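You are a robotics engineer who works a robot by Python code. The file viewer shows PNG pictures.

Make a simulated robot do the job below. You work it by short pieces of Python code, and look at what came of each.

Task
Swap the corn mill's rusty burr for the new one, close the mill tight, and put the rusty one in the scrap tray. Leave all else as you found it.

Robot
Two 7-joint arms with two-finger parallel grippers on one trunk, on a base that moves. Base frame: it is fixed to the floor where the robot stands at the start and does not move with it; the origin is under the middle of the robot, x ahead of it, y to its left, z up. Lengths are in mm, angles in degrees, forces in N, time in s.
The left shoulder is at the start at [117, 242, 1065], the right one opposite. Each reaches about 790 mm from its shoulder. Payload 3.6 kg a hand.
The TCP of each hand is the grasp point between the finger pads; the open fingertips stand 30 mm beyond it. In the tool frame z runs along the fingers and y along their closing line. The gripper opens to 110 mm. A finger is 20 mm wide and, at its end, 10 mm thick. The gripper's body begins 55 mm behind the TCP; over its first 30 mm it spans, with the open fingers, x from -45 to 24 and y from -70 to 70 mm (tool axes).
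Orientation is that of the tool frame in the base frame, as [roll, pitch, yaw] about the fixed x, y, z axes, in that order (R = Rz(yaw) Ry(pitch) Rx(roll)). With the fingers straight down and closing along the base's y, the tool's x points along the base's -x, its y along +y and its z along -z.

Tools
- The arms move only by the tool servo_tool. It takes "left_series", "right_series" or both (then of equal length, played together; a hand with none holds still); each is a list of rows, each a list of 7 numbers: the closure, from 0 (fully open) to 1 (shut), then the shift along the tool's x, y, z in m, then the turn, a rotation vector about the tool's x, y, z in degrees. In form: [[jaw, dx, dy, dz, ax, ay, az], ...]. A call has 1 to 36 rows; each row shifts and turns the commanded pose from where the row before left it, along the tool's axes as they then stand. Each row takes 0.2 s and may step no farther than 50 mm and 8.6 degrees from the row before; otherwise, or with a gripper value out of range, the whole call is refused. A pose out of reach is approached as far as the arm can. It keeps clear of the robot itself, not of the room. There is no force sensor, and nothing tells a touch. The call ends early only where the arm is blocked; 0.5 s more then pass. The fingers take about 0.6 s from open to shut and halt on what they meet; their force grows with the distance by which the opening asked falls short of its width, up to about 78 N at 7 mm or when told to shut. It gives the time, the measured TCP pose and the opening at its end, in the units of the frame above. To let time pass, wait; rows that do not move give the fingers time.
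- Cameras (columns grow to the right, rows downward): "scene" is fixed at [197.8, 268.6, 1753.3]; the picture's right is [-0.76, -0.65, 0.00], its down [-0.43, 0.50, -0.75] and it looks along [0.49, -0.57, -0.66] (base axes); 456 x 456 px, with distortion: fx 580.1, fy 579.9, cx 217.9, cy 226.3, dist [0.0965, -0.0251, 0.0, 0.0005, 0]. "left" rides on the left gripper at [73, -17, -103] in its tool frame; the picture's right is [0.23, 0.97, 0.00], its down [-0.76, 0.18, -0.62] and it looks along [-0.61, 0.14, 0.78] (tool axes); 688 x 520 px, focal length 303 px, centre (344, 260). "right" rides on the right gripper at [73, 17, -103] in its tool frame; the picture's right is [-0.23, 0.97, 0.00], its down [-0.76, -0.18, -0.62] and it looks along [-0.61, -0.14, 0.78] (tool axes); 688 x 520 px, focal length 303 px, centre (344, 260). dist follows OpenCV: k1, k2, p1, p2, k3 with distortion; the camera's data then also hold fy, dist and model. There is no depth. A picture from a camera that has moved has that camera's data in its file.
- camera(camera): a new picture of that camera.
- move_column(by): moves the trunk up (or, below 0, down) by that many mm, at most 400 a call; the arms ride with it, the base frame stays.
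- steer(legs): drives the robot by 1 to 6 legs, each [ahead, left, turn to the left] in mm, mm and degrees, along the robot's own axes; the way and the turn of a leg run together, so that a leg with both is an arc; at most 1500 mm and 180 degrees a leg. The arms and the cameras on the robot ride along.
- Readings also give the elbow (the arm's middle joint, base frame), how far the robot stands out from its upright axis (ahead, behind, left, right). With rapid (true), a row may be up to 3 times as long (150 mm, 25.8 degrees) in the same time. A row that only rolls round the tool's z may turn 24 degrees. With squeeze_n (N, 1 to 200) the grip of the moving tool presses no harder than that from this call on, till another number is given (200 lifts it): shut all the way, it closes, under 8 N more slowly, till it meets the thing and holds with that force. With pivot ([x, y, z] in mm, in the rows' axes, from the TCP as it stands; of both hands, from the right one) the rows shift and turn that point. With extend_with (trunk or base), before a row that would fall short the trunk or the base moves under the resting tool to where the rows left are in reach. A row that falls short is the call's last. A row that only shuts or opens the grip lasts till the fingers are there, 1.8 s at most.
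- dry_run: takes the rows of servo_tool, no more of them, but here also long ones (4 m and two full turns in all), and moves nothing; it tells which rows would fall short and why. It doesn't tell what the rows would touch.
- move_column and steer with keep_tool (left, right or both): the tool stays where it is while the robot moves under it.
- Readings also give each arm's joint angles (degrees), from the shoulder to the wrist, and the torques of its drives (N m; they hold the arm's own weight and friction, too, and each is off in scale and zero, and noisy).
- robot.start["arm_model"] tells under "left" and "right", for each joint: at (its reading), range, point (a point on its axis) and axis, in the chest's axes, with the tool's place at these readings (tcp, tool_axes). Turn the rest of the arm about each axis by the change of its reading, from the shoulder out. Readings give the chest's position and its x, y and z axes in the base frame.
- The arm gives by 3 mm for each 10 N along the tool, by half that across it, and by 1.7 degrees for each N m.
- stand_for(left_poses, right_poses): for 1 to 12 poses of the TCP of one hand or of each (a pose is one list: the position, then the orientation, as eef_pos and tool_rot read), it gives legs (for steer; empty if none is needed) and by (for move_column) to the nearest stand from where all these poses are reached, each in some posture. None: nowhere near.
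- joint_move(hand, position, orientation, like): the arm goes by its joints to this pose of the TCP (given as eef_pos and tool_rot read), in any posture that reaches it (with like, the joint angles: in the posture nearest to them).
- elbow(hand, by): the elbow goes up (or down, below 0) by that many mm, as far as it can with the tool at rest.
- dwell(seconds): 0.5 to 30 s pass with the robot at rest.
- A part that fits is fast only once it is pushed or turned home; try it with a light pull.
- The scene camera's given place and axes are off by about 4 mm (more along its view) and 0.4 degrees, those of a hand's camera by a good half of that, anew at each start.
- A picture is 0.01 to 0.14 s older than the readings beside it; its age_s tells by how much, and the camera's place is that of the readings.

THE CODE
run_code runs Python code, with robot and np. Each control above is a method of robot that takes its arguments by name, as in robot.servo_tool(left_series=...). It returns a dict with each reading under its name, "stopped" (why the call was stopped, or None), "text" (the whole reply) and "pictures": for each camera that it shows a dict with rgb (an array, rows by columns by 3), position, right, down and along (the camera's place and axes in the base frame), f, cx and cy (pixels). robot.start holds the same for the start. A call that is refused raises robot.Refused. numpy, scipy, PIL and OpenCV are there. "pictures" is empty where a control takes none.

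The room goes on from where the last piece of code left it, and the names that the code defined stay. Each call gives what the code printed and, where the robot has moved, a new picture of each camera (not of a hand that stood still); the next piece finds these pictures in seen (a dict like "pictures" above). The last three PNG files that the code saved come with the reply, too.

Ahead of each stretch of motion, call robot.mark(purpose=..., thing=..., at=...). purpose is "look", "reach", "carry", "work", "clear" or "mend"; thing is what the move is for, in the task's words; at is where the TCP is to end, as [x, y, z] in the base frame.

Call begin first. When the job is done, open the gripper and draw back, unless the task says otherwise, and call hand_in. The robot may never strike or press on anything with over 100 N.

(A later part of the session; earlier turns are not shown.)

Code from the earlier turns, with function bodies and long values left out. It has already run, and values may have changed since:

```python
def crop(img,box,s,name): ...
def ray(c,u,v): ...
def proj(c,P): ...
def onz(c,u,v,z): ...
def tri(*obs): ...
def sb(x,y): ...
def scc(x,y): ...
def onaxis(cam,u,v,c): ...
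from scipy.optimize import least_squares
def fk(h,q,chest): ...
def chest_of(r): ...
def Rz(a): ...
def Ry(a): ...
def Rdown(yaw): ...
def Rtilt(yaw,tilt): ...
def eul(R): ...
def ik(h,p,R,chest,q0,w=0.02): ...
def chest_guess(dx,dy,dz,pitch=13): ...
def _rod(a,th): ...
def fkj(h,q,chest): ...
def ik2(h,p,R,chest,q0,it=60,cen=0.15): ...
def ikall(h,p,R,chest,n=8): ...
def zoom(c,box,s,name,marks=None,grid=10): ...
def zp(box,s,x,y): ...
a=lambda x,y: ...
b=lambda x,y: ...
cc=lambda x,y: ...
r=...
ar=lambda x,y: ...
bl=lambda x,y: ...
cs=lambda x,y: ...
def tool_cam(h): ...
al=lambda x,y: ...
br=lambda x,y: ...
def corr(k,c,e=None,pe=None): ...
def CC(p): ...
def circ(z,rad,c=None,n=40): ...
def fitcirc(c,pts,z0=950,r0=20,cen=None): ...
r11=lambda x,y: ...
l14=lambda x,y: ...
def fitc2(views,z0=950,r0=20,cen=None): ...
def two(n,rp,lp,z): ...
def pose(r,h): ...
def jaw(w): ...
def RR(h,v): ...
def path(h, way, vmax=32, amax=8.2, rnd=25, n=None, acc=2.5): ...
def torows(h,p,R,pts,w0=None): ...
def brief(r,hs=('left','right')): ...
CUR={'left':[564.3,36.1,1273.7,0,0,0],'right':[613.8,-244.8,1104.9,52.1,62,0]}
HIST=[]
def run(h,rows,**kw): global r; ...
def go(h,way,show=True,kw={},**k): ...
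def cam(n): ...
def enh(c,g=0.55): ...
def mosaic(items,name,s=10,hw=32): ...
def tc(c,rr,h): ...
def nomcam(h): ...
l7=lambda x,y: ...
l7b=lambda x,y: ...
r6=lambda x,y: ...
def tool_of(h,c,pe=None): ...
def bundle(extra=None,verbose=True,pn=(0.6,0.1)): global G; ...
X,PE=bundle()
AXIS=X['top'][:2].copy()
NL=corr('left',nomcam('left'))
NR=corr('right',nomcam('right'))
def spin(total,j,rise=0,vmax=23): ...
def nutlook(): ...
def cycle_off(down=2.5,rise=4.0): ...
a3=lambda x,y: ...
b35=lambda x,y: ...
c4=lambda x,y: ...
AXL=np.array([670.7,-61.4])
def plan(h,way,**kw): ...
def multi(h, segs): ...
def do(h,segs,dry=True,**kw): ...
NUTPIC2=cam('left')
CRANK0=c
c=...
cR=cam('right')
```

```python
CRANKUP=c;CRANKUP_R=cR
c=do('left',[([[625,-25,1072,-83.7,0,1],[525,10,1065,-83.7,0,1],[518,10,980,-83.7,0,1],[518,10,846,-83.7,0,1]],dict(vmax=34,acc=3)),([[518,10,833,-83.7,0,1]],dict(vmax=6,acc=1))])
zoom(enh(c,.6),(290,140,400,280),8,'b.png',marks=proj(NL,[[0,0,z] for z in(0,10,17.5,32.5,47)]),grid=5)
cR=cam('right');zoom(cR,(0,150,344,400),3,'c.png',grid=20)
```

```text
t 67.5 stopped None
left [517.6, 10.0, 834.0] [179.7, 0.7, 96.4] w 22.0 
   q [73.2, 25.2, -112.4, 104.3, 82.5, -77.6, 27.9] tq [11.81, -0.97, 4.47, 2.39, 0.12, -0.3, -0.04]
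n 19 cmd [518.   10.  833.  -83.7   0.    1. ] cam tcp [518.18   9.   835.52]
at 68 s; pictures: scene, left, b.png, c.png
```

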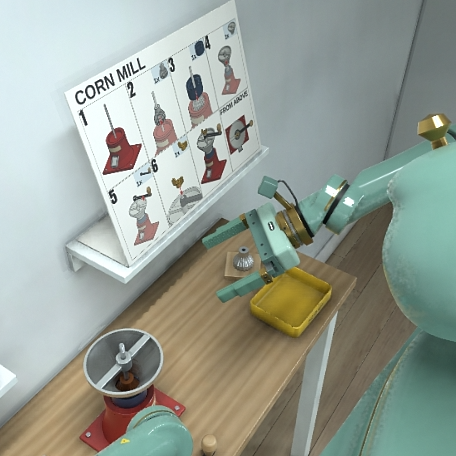

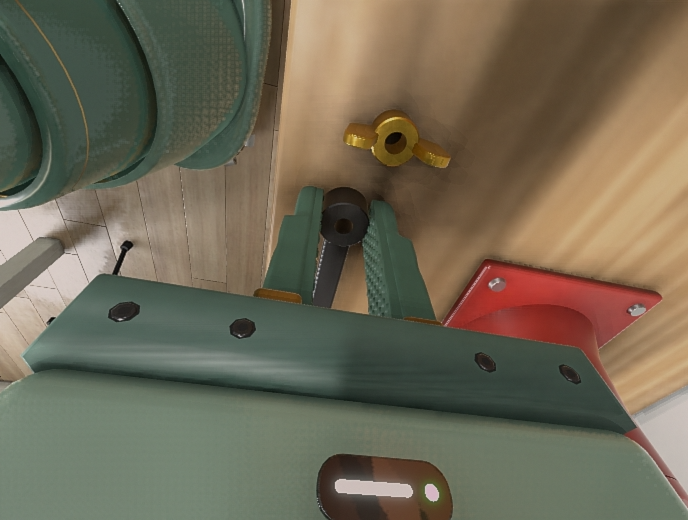

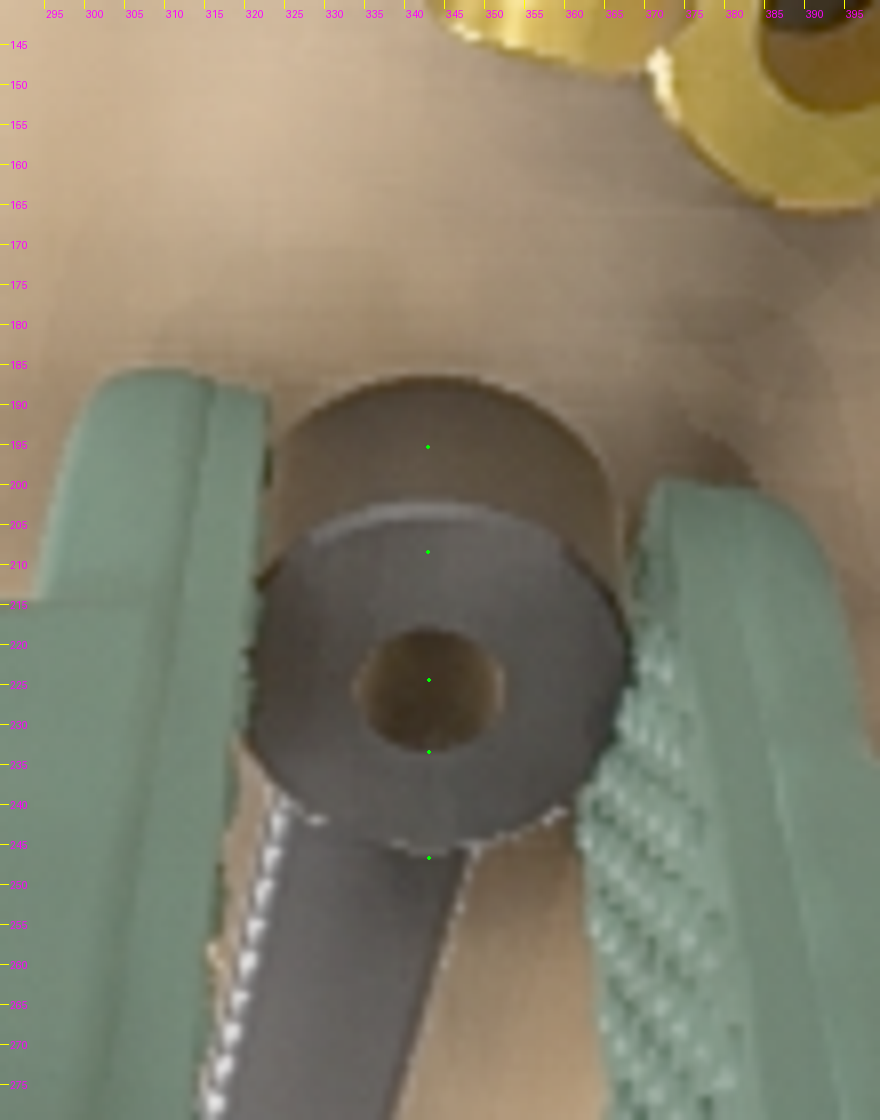

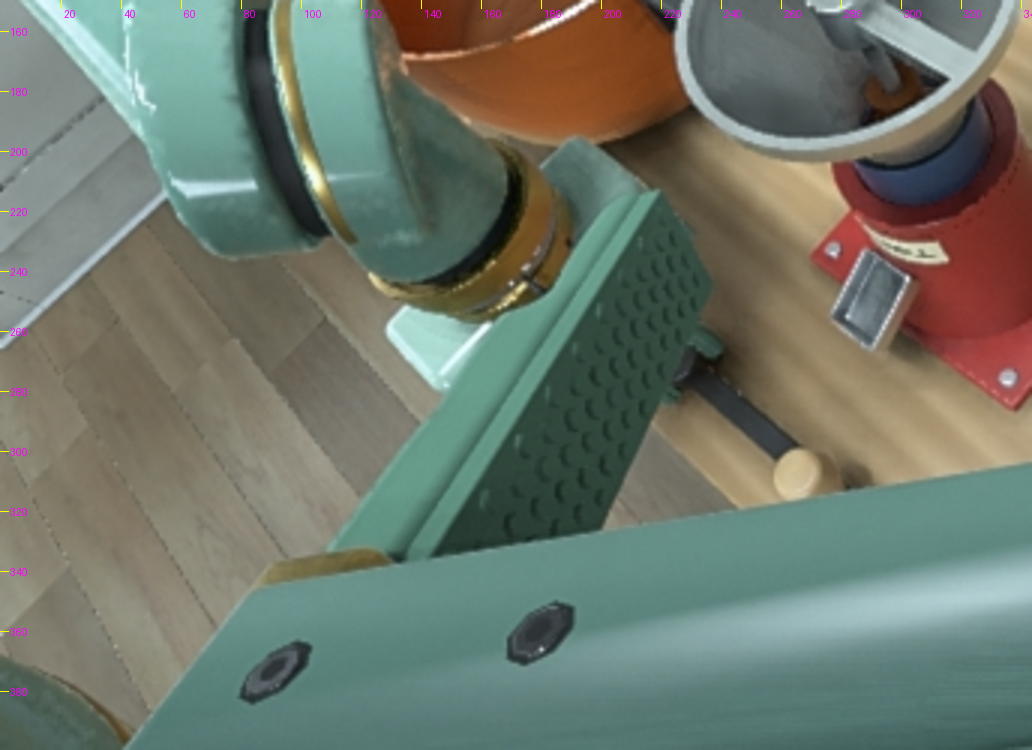

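```python
robot.mark(purpose="clear",thing="crank",at=[518,10,900])
CRANKDOWN=do('left',[([[518,10,834.3,-83.7,0,jaw(40)]],dict(n=1,acc=1)),([[518,10,834.3,-83.7,0,jaw(40)]],dict(n=1,acc=1))])
robot.mark(purpose="reach",thing="hopper",at=[*AXL,1007])
c=do('left',[([[518,10,980,-83.7,0,jaw(40)],[535,5,1075,-83.7,0,jaw(40)],[*AXL,1085,-83.7,0,jaw(40)],[*AXL,1007,-83.7,0,jaw(40)]],dict(vmax=34,acc=3,rnd=22))])
zoom(enh(c,.7),(290,160,400,290),7,'a.png',marks=proj(NL,[[0,0,z] for z in(-17.5,0,12,33)]),grid=5)
zoom(enh(CRANKDOWN,.6),(290,140,400,280),7,'b.png',marks=proj(NL,[[0,0,z] for z in(0,10,17.5,32.5,47)]),grid=5)
cR=cam('right');zoom(cR,(215,80,355,240),6,'c.png',grid=10)
```

```text
t 68.0 stopped None
left [516.7, 9.0, 833.6] [179.6, 0.0, 96.5] w 39.9 
   q [73.3, 24.8, -112.6, 104.2, 82.6, -78.2, 28.5] tq [13.03, -0.89, 5.25, 2.04, -0.01, -0.08, 0.04]
n 2 cmd [518.   10.  834.3 -83.7   0.    0.6] cam tcp [515.16   9.6  835.18]
t 71.9 stopped None
left [670.0, -62.3, 1007.6] [179.6, -0.1, 96.5] w 39.9 
   q [92.5, 9.9, -100.7, 76.4, 118.4, -94.1, 11.6] tq [16.36, -0.32, 6.38, -0.04, -0.12, 0.02, -0.06]
n 17 cmd [ 670.7  -61.4 1007.   -83.7    0.     0.6] cam tcp [ 669.05  -60.99 1008.37]
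at 72 s; pictures: scene, left, a.png, b.png, c.png
```

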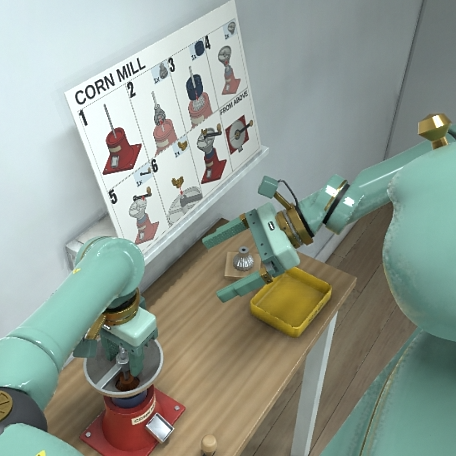

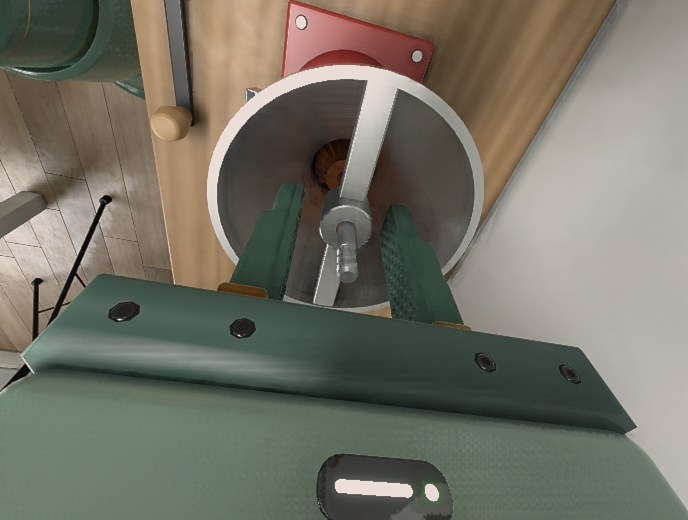

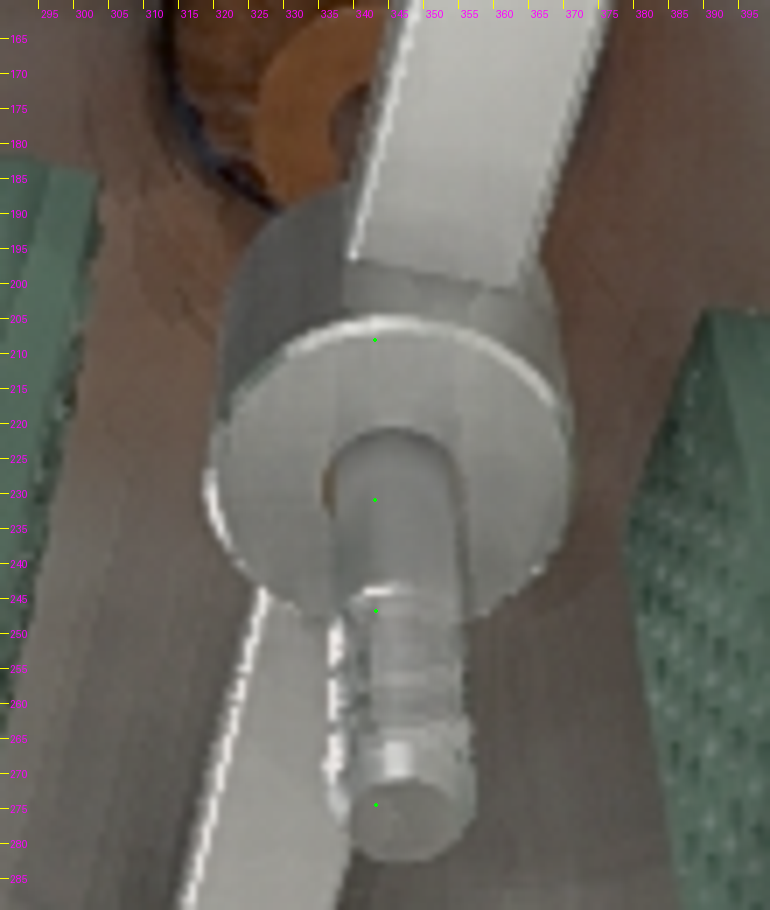

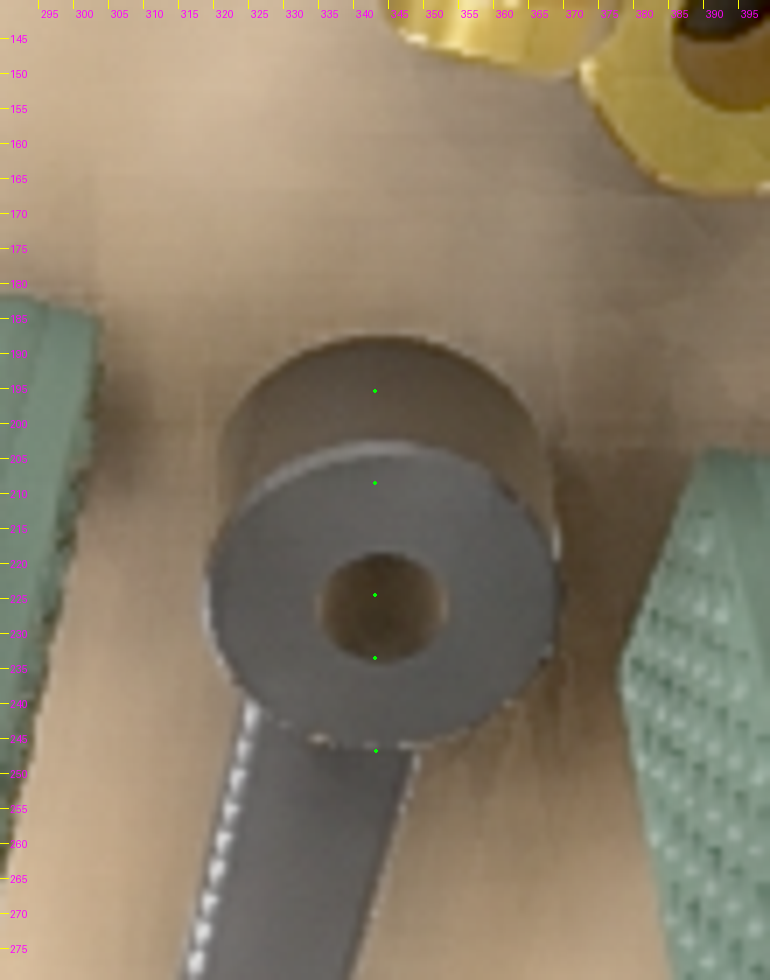

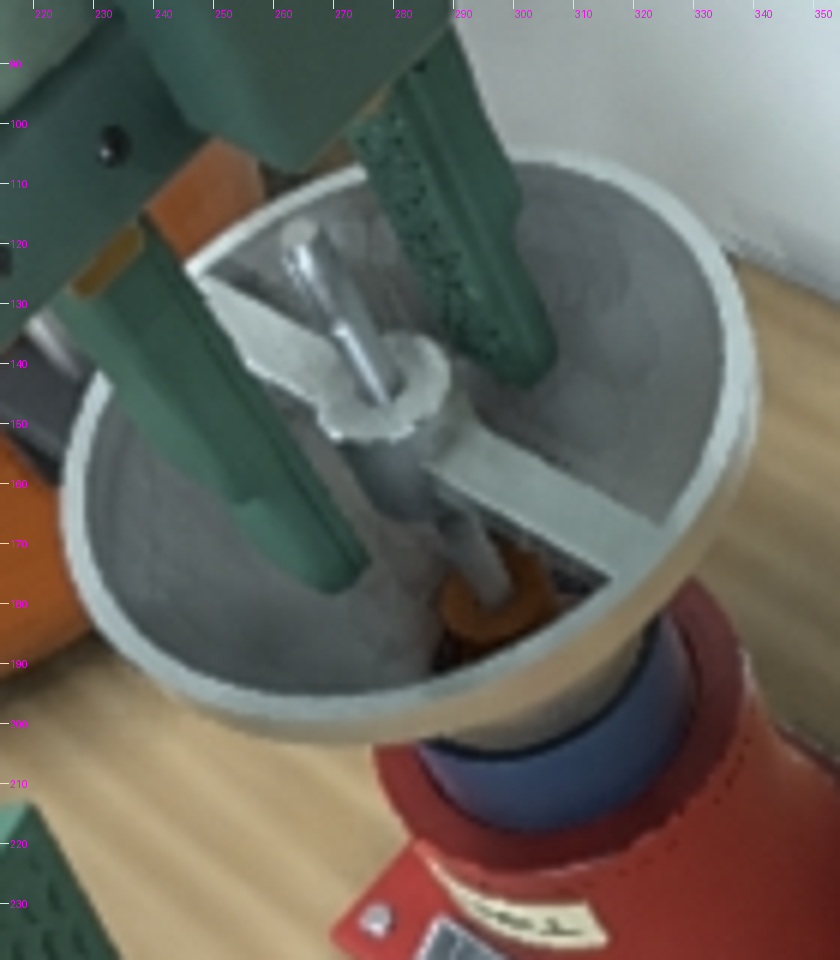

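```python
CUR['left'][:3]=[669.7,-61.5,1007.5]
c=do('left',[([[*AXL,1007.5,-83.7,0,jaw(32)]],dict(n=1,acc=1)),([[*AXL,1007.5,-83.7,0,1]],dict(n=1,acc=1))])
HOP0=c;HOP0_R=cam('right')
if 20<r['left_gripper_width']<25:
    robot.mark(purpose="carry",thing="hopper",at=[*AXL,1135])
    c=do('left',[([[*AXL,1017,-83.7,0,1]],dict(vmax=6,acc=1))])
    if r['left_eef_pos'][2]>1014.5:
        c=do('left',[([[*AXL,1075,-83.7,0,1]],dict(vmax=15,acc=1.5))])
zoom(enh(HOP0,.7),(290,160,400,290),7,'a.png',marks=proj(NL,[[0,0,z] for z in(-17.5,0,12,33)]),grid=5)
zoom(enh(c,.7),(290,140,400,280),7,'b.png',marks=proj(NL,[[0,0,z] for z in(0,12,33,50)]),grid=5)
cR=cam('right');zoom(cR,(170,10,370,240),4.5,'c.png',grid=10)
```

```text
t 73.2 stopped None
left [670.1, -62.4, 1008.0] [179.6, -0.1, 96.4] w 22.4 
   q [92.6, 9.9, -100.7, 76.5, 118.4, -94.2, 11.6] tq [17.75, -0.7, 6.96, -0.35, 0.08, -0.08, -0.02]
n 2 cmd [ 670.7  -61.4 1007.5  -83.7    0.     1. ] cam tcp [ 669.11  -61.1  1008.77]
t 74.3 stopped None
left [670.7, -61.5, 1017.7] [179.6, -0.1, 96.4] w 22.4 
   q [93.7, 10.0, -100.3, 76.8, 119.8, -95.2, 12.0] tq [17.41, -0.6, 7.13, -0.34, -0.11, 0.04, -0.03]
n 3 cmd [ 670.7  -61.4 1017.   -83.7    0.     1. ] cam tcp [ 670.58  -61.22 1019.44]
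t 75.7 stopped None
left [670.4, -62.2, 1075.7] [179.7, 0.0, 96.5] w 22.4 
   q [99.9, 10.6, -98.6, 78.1, 127.3, -100.7, 14.5] tq [17.65, -0.66, 6.79, -0.78, -0.12, -0.04, 0.01]
n 6 cmd [ 670.7  -61.4 1075.   -83.7    0.     1. ] cam tcp [ 670.54  -62.05 1076.41]
at 76 s; pictures: scene, left, a.png, b.png, c.png
```

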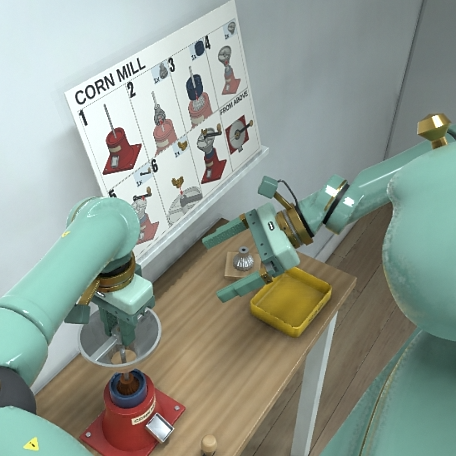

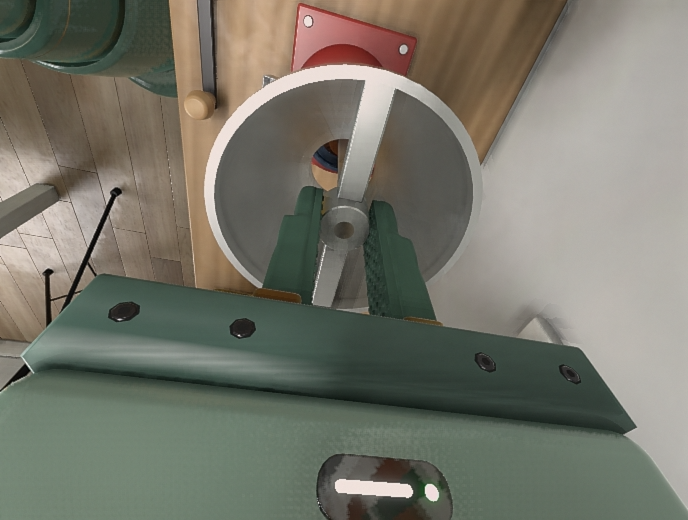

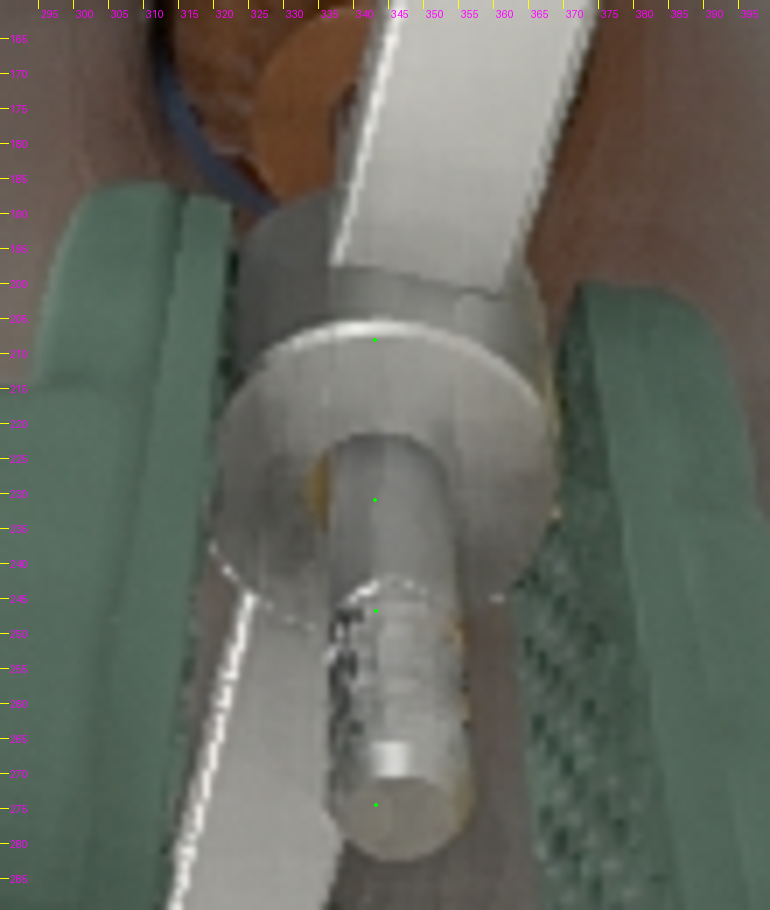

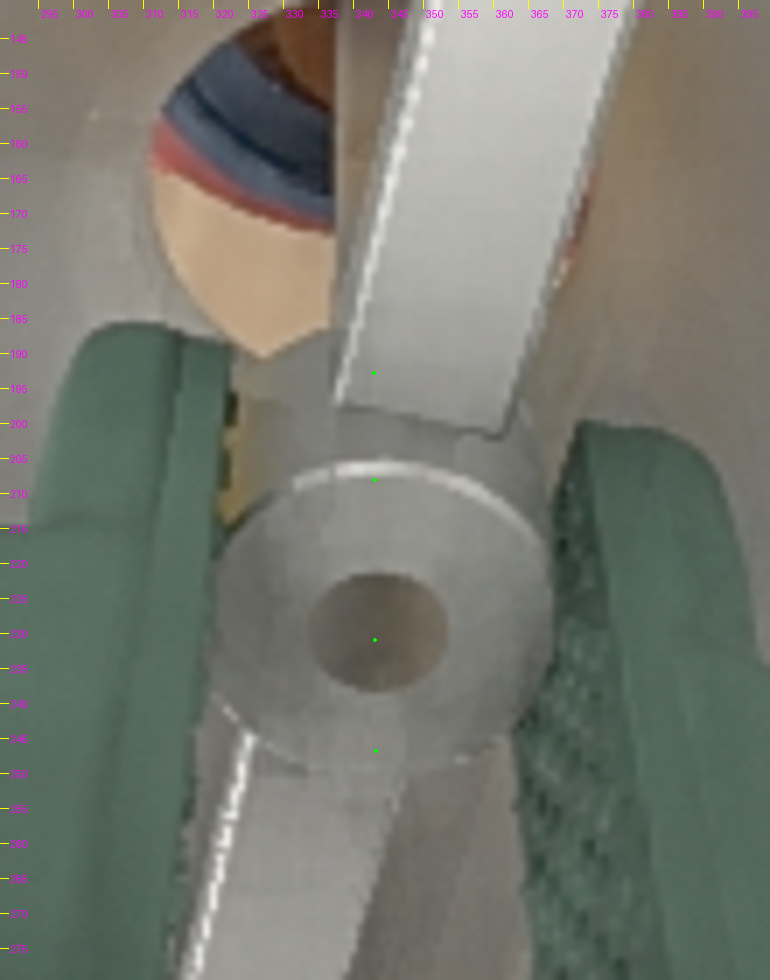

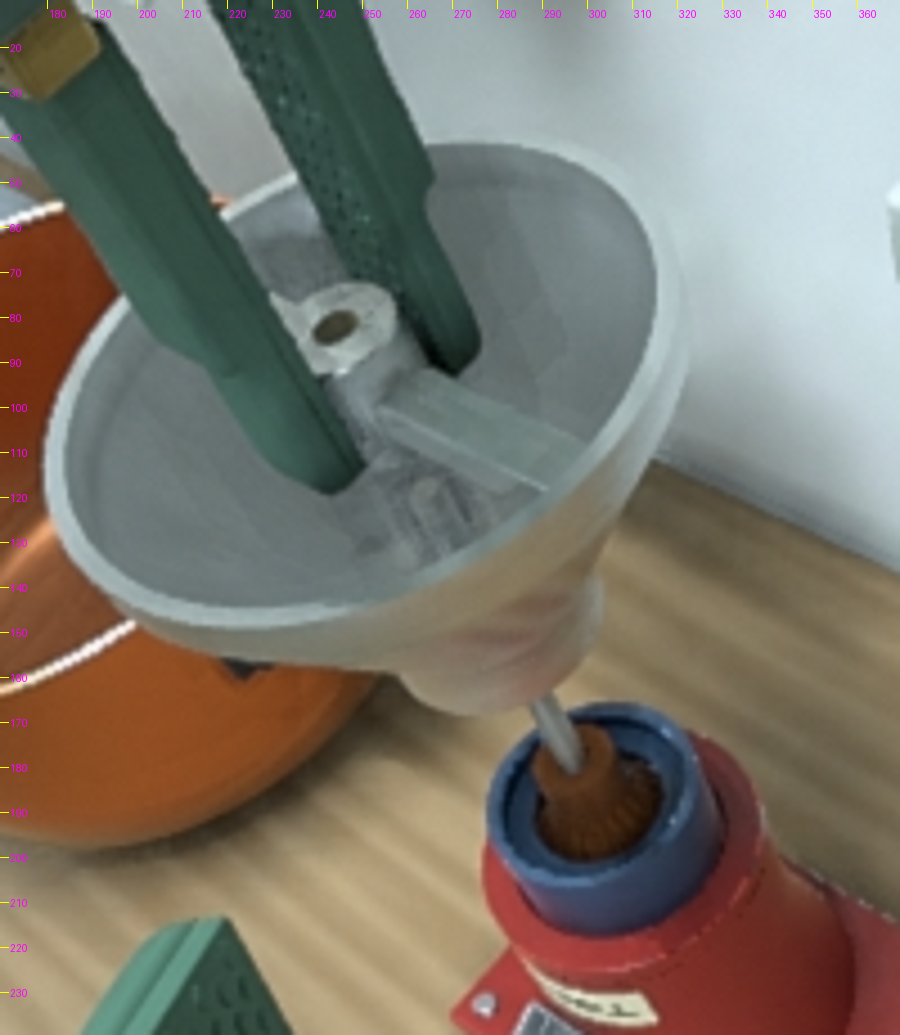

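```python
HOPUP=c;HOPUP_R=cR
cr=corr('right',cR);z45=lambda x,y:zp((170,10),4.5,x,y)
print(proj(cr,X['LF']),z45(484,1003))
zoom(enh(cR,.7),(265,150,350,235),12,'a.png',grid=5)
print('hopper bottom',fitc2([(cr,[z45(*p) for p in[(405,683),(440,708),(480,716),(540,700),(590,650)]])],990,25))
for tcp,yw in[((625,80,1085),0),((620,70,1085),-10),((620,85,1100),-15)]:
    R=Rdown(yw);print(tcp,yw,proj(NL,(np.array([[*AXIS,z] for z in(900,1025,1090)])-tcp)@R).round().tolist())
```

```text
[277.92 233.4 ] (277.05555555555554, 232.38888888888889)
hopper bottom (array([988.9,  24.9]), np.float64(0.5))
(625, 80, 1085) 0 [[181.0, 139.0], [94.0, 204.0], [-3.0, 277.0]]
(620, 70, 1085) -10 [[206.0, 172.0], [140.0, 247.0], [70.0, 324.0]]
(620, 85, 1100) -15 [[204.0, 177.0], [143.0, 248.0], [82.0, 317.0]]
at 76 s; pictures: a.png
```

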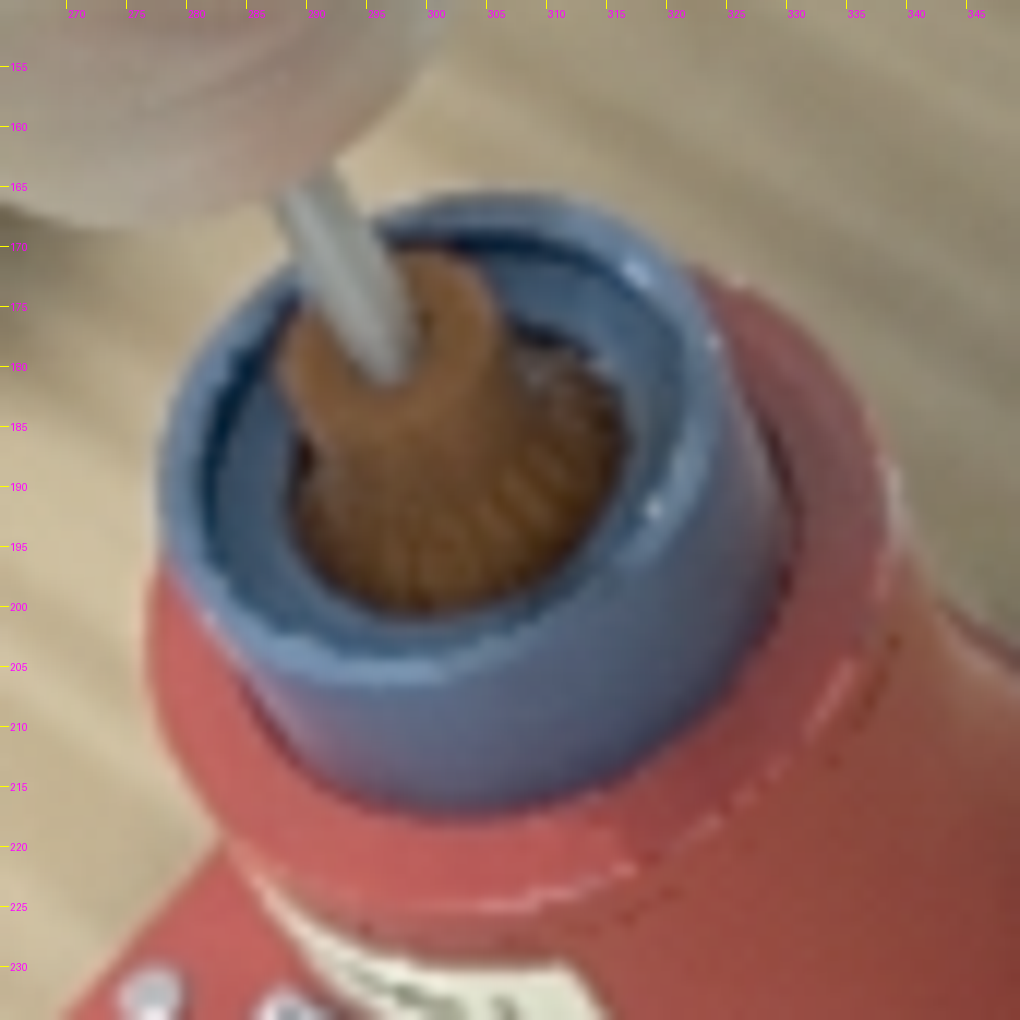

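```python
z12=lambda x,y:np.array(zp((265,150),12,x,y))+[.8,.9]
for n,pts,z in[('ring top outer',[(158,470),(200,600),(300,668),(420,685),(580,620),(700,480),(718,340),(620,215),(500,190),(250,300)],923),
 ('ring recess',[(200,470),(250,600),(400,660),(580,570),(680,400),(620,275),(480,230),(260,340)],923),
 ('ring hole',[(288,500),(340,595),(420,620),(560,560),(630,440),(590,345)],920),
 ('base top',[(145,650),(250,865),(450,910),(700,835),(860,660),(892,480),(780,310)],901),
 ('base inner',[(240,700),(340,800),(460,825),(620,785),(760,660),(805,530)],901),
 ('burr top',[(278,360),(320,420),(380,432),(460,390),(497,320),(430,248)],938)]:
    print(n,fitc2([(cr,[z12(*p) for p in pts])],z,25))
def rtcp(xy,H,yaw,tilt,zc):
    return list(np.array([xy[0],xy[1],H])-zc*Rtilt(yaw,tilt)[:,2])+[yaw,tilt]
AXR=np.array([670.5,-61.5])
CUR['right']=[613.6,-244.9,1105,52.1,62.1,0]
rowsR,endR=multi('right',[([[600,-200,1030,46,61,jaw(95)],rtcp(AXR,935,40,60,75)+[jaw(84)]],dict(vmax=22,acc=3))])
rowsL,endL=multi('left',[([[*AXL,1130,-83.7,0,1]],dict(vmax=18,acc=1)),([[650,0,1135,-55,0,1],[622,80,1100,-8,0,1]],dict(vmax=22,acc=2))])
print(len(rowsL),len(rowsR),endR)
print(robot.dry_run(right_series=rowsR)['text']);print(robot.dry_run(left_series=rowsL)['text'])
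print(robot.dry_run(right_series=rowsR+torows('right',np.array(endR[:3]),RR('right',endR),[rtcp(AXR,917,40,60,20)+[.3],rtcp(AXR,1075,40,60,20)+[.3],rtcp((650,-225),1075,35,60,20)+[.3],rtcp((650,-225),828,35,60,20)+[.3],rtcp((625,-467),845,5,60,20)+[.3],rtcp((766,-490),850,0,60,20)+[.3]]))['text'])
```

```text
ring top outer (array([924.5,  29.9]), np.float64(0.9))
ring recess (array([923.8,  25.5]), np.float64(1.1))
ring hole (array([918.9,  18.5]), np.float64(0.9))
base top (array([899.6,  42. ]), np.float64(0.7))
base inner (array([900.8,  32.3]), np.float64(0.8))
burr top (array([939.7,  11. ]), np.float64(0.8))
17 13 [np.float64(620.7439538873297), np.float64(-103.25027994198146), np.float64(972.5), 40, 60, 0.23636363636363633]
every row is in reach
every row is in reach
every row is in reach
at 76 s; pictures: scene
```

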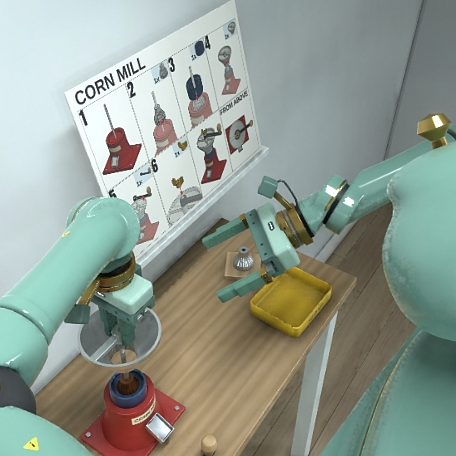

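```python
def both(rowsL,rowsR,dL=0,dR=0,jL=None,jR=None):
    global r
    L=[[jL,0,0,0,0,0,0]]*dL+rowsL;R_=[[jR,0,0,0,0,0,0]]*dR+rowsR;n=max(len(L),len(R_))
    L=L+[[L[-1][0],0,0,0,0,0,0]]*(n-len(L));R_=R_+[[R_[-1][0],0,0,0,0,0,0]]*(n-len(R_))
    for i in range(0,n,36):
        r=robot.servo_tool(left_series=L[i:i+36],right_series=R_[i:i+36])
        if r['stopped']: break
    HIST.append(r);brief(r)
robot.mark(purpose="carry",thing="hopper",at=[622,80,1100])
both(rowsL,rowsR,dR=7,jR=0);CUR['left']=endL;CUR['right']=endR
cR=cam('right');cL=cam('left');print(tool_of('right',cR)[0],tool_of('left',cL)[0])
cr=corr('right',cR)
zoom(enh(cR,.7),(250,20,450,280),4,'a.png',marks=proj(cr,np.r_[circ(924,30,AXR),circ(900.5,42,AXR),circ(939.5,11,AXR,20)]))
zoom(enh(cL,.7),(80,120,260,280),6,'b.png',marks=proj(corr('left',cL),np.r_[circ(924,30,AXR),[[*AXR,1026]]]))
```

```text
t 80.0 stopped None
left [620.5, 79.7, 1100.1] [179.9, 0.4, 171.8] w 22.4 
   q [117.4, 35.2, -115.7, 105.9, 130.2, -87.6, 82.0] tq [14.75, -1.55, 7.05, -1.75, -0.04, 0.0, -0.07]
right [620.4, -104.0, 971.9] [-179.4, -59.7, 39.9] w 84.1 
   q [59.9, 37.4, -91.5, 117.5, 15.2, -53.4, -97.6] tq [11.75, 0.58, 6.4, 3.84, -0.51, 0.16, -0.05]
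[ 620.17 -103.56  973.06] [ 620.21   80.45 1100.43]
at 80 s; pictures: scene, right, left, a.png, b.png
```

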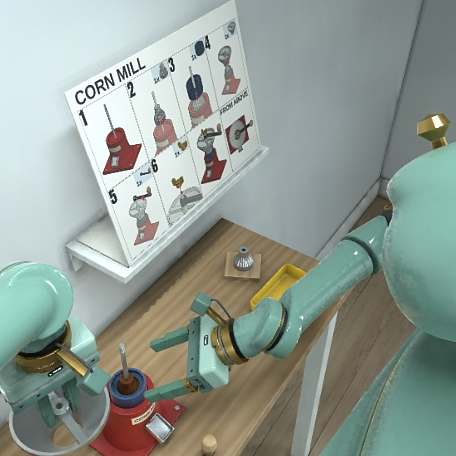

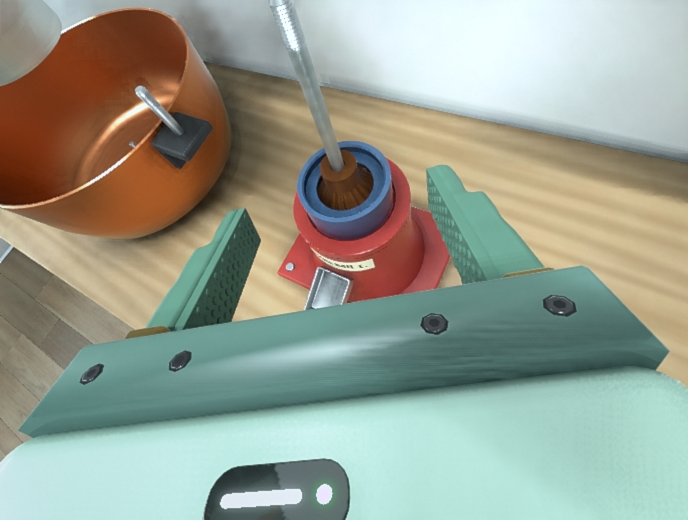

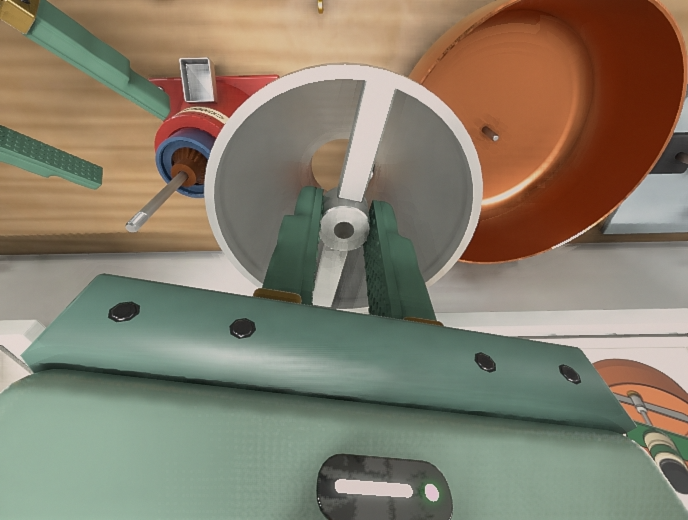

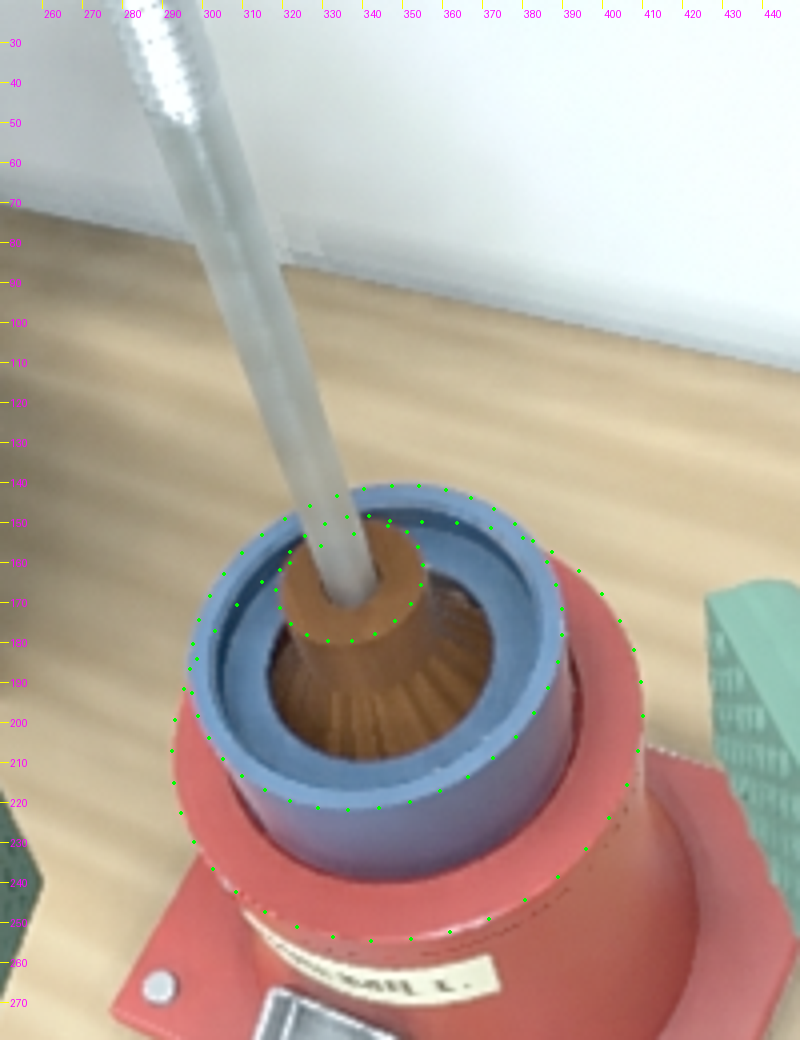

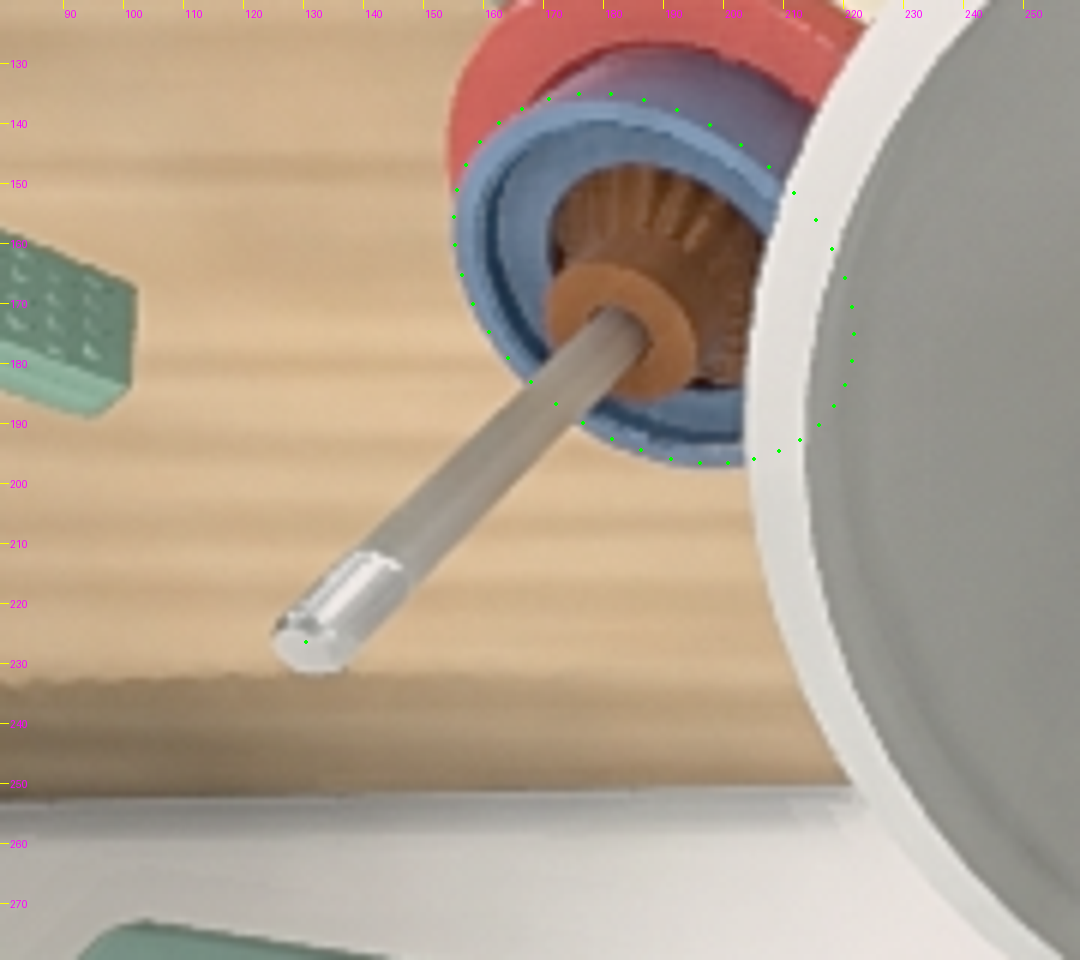

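```python
PRE_R=cR;PRE_L=cL
robot.mark(purpose="reach",thing="blue ring",at=rtcp(AXR,918.5,40,60,20)[:3])
AXR=np.array([670.8,-61.1])
g=rtcp(AXR,918.5,40,60,20)
c=do('right',[([g+[jaw(74)]],dict(vmax=18,acc=2)),([g+[1]],dict(n=1,acc=1))])
RING0=c;RING0_L=cam('left')
if 55<r['right_gripper_width']<62:
    robot.mark(purpose="carry",thing="blue ring",at=rtcp((650,-225),828,35,60,20)[:3])
    c=do('right',[([rtcp(AXR,929,40,60,20)+[1]],dict(vmax=6,acc=1))])
    if r['right_eef_pos'][2]>936:
        c=do('right',[([rtcp(AXR,990,40,60,20)+[1]],dict(vmax=16,acc=1.5))])
def tcirc(zc,dz,rad,tilt=60,n=36):
    # circle about the vertical through the grip point, in tool axes
    R=Rtilt(0,tilt);return np.array([0,0,zc])+circ(dz,rad,(0,0),n)@R
zoom(enh(RING0,.7),(250,110,450,310),5,'a.png',marks=proj(NR,np.r_[tcirc(20,5.5,30),tcirc(20,21,11)]))
zoom(enh(c,.7),(250,110,450,310),5,'b.png',marks=proj(NR,np.r_[tcirc(20,5.5,30)]))
cL=cam('left');zoom(enh(cL,.7),(60,100,240,280),6,'c.png')
```

```text
t 82.3 stopped None
right [657.7, -72.2, 928.8] [179.9, -59.8, 40.2] w 58.7 
   q [58.1, 28.5, -92.0, 102.1, 10.1, -46.2, -98.2] tq [13.59, -0.05, 6.35, 3.97, -0.34, 0.03, -0.01]
n 7 cmd [657.5 -72.2 928.5  40.   60.    1. ] cam tcp [656.91 -71.54 928.75]
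t 83.4 stopped None
right [658.7, -72.4, 939.1] [179.8, -59.7, 40.2] w 58.7 
   q [59.4, 29.0, -92.0, 103.6, 12.2, -47.5, -98.5] tq [14.5, -0.9, 7.38, 4.17, -0.57, 0.15, -0.03]
n 3 cmd [657.5 -72.2 939.   40.   60.    1. ] cam tcp [657.51 -72.57 939.82]
t 85.0 stopped None
right [656.1, -72.6, 1001.8] [179.8, -59.7, 40.2] w 58.7 
   q [66.6, 30.9, -91.1, 111.7, 23.6, -54.8, -99.2] tq [14.01, -0.16, 7.94, 3.52, -0.79, 0.23, -0.01]
n 6 cmd [ 657.5  -72.2 1000.    40.    60.     1. ] cam tcp [ 655.96  -71.95 1002.24]
at 85 s; pictures: scene, right, a.png, b.png, c.png
```

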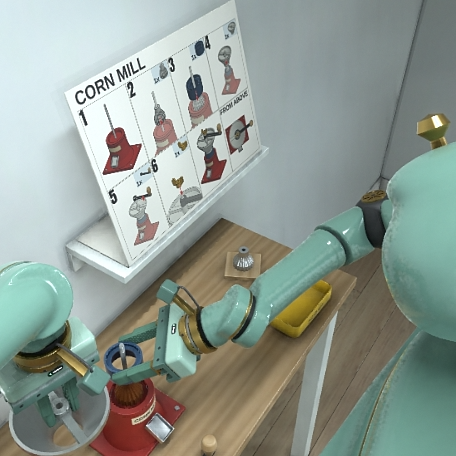

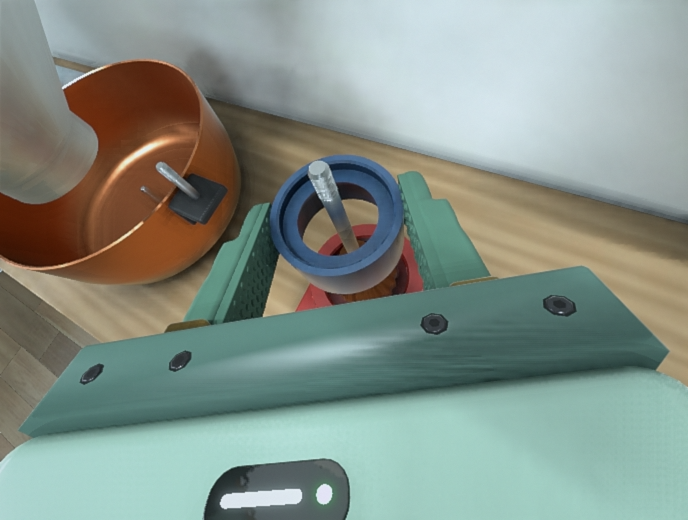

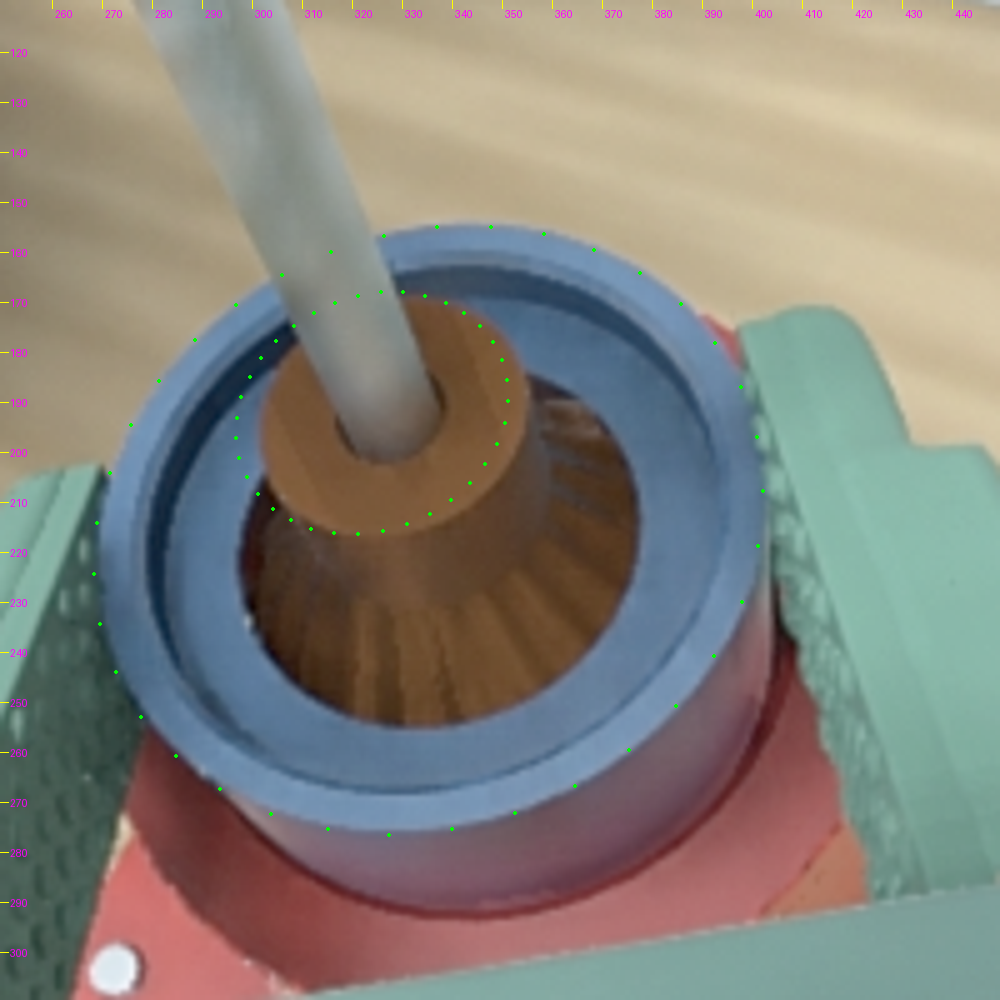

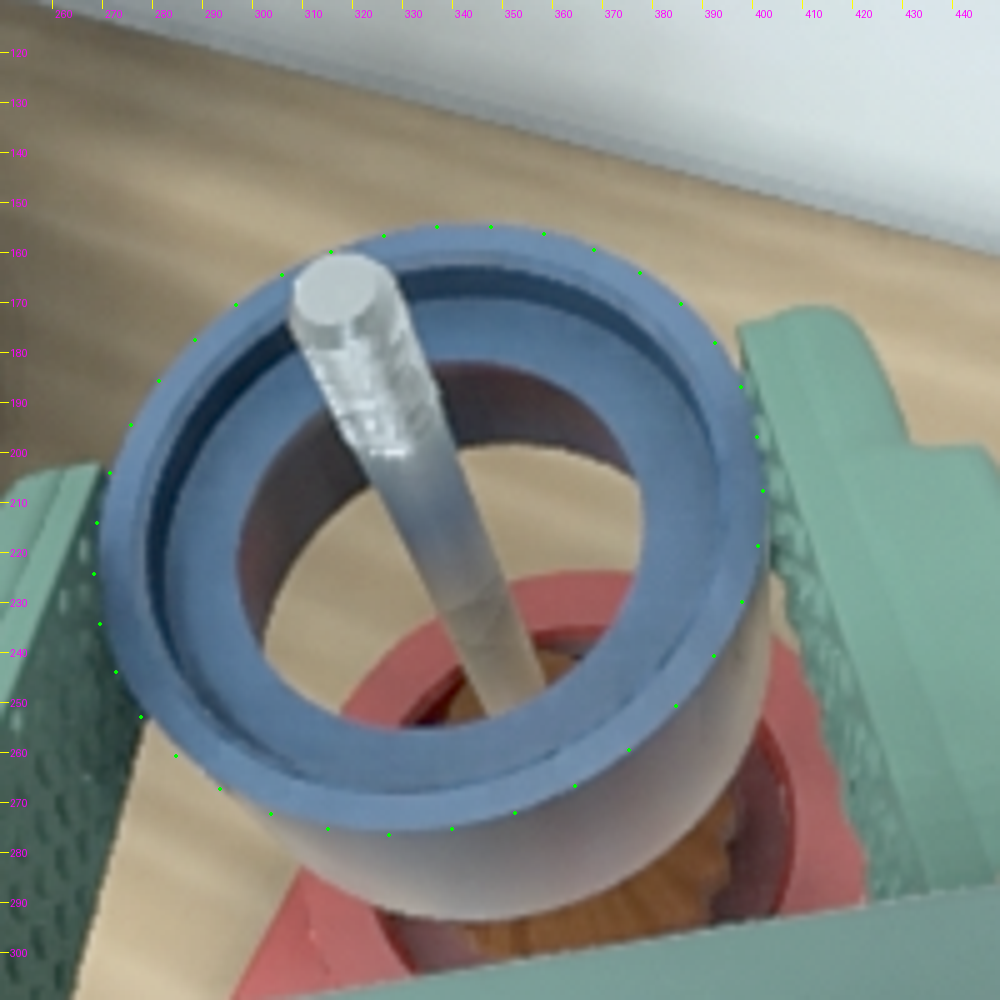

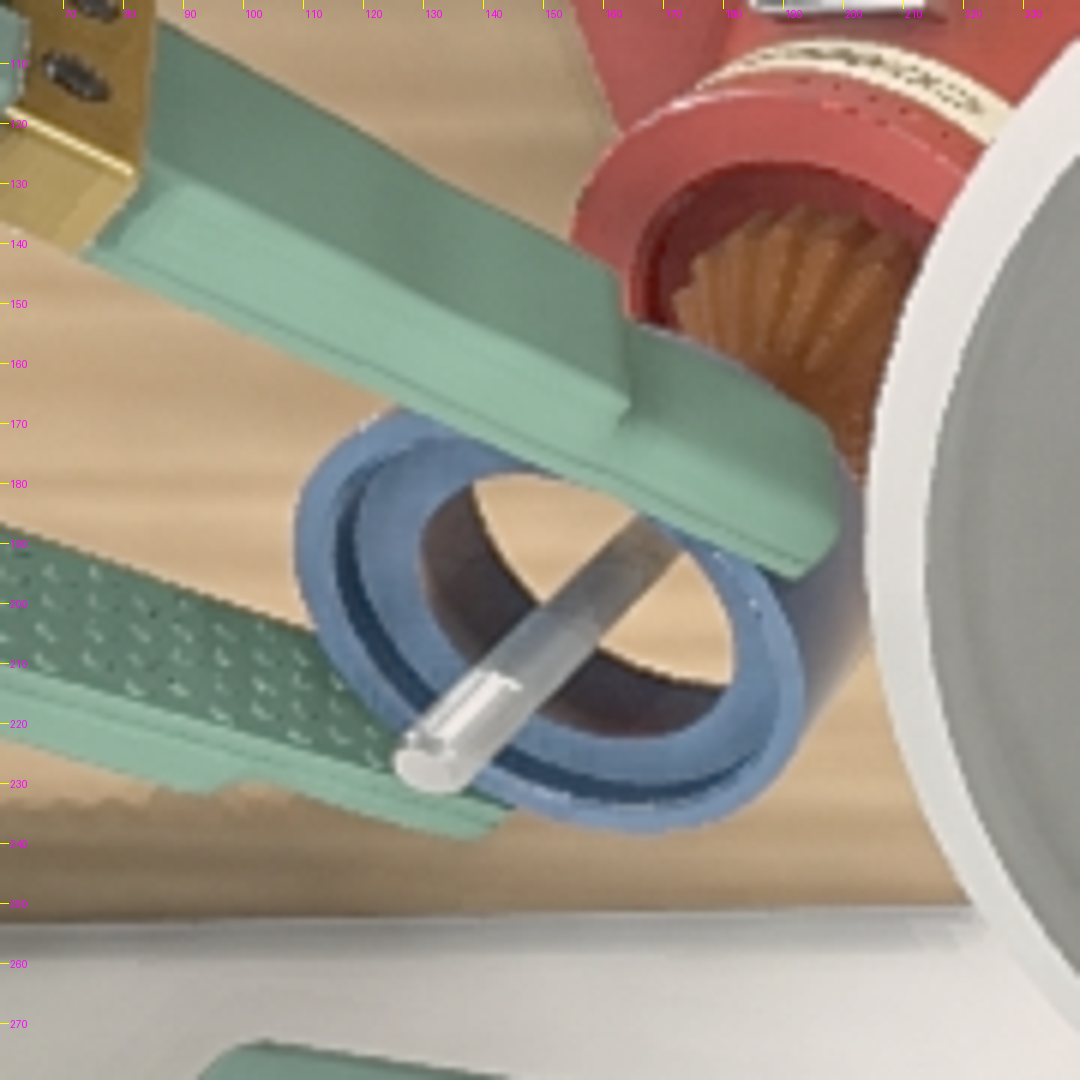

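```python
def virt(N,zc,tilt=60):
    # hand camera in a level frame whose origin is the grip point (x ahead, y left, z up)
    R=Rtilt(0,tilt);d=dict(N);d['position']=R@(N['position']-[0,0,zc])
    for k in('right','down','along'): d[k]=R@N[k]
    return d
V=virt(NR,20);z5=lambda x,y:zp((250,110),5,x,y)
def fitfree(c,pts,x0,fix=None):
    # x0: cx,cy,z,r ; fix: index held
    fr=[i for i in range(4) if i not in (fix or [])]
    def full(x): y=np.array(x0,float);y[fr]=x;return y
    f=lambda x:[np.linalg.norm(onz(c,*p,full(x)[2])[:2]-full(x)[:2])-full(x)[3] for p in pts]
    s=least_squares(f,np.array(x0,float)[fr]);return full(s.x).round(2),np.abs(s.fun).max().round(2)
top=[z5(*p) for p in[(100,540),(160,725),(280,815),(400,830),(600,775),(735,630),(762,500),(700,320),(580,240),(470,222),(250,300),(150,400)]]
print(fitfree(V,top,[0,0,5.5,30],[3]),fitfree(V,top,[0,0,5.5,29.7],[3]))
print('bottom',fitfree(V,[z5(*p) for p in[(300,862),(380,905),(470,921),(580,900),(680,835),(750,730)]],[0,-.4,-20,30],[0,1,3]))
print('burr top at grasp',fitfree(V,[z5(*p) for p in[(260,430),(290,505),(370,537),(470,505),(530,410),(500,325),(430,293)]],[0,0,21,11],[2]))
```

```text
(array([ 0.31, -0.44,  5.13, 30.  ]), np.float64(0.47)) (array([-0.39, -0.63,  6.27, 29.7 ]), np.float64(0.46))
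bottom (array([  0.  ,  -0.4 , -22.78,  30.  ]), np.float64(0.32))
burr top at grasp (array([-0.59, -1.82, 21.  , 10.95]), np.float64(0.11))
at 85 s; pictures: none, as the robot has not moved
```

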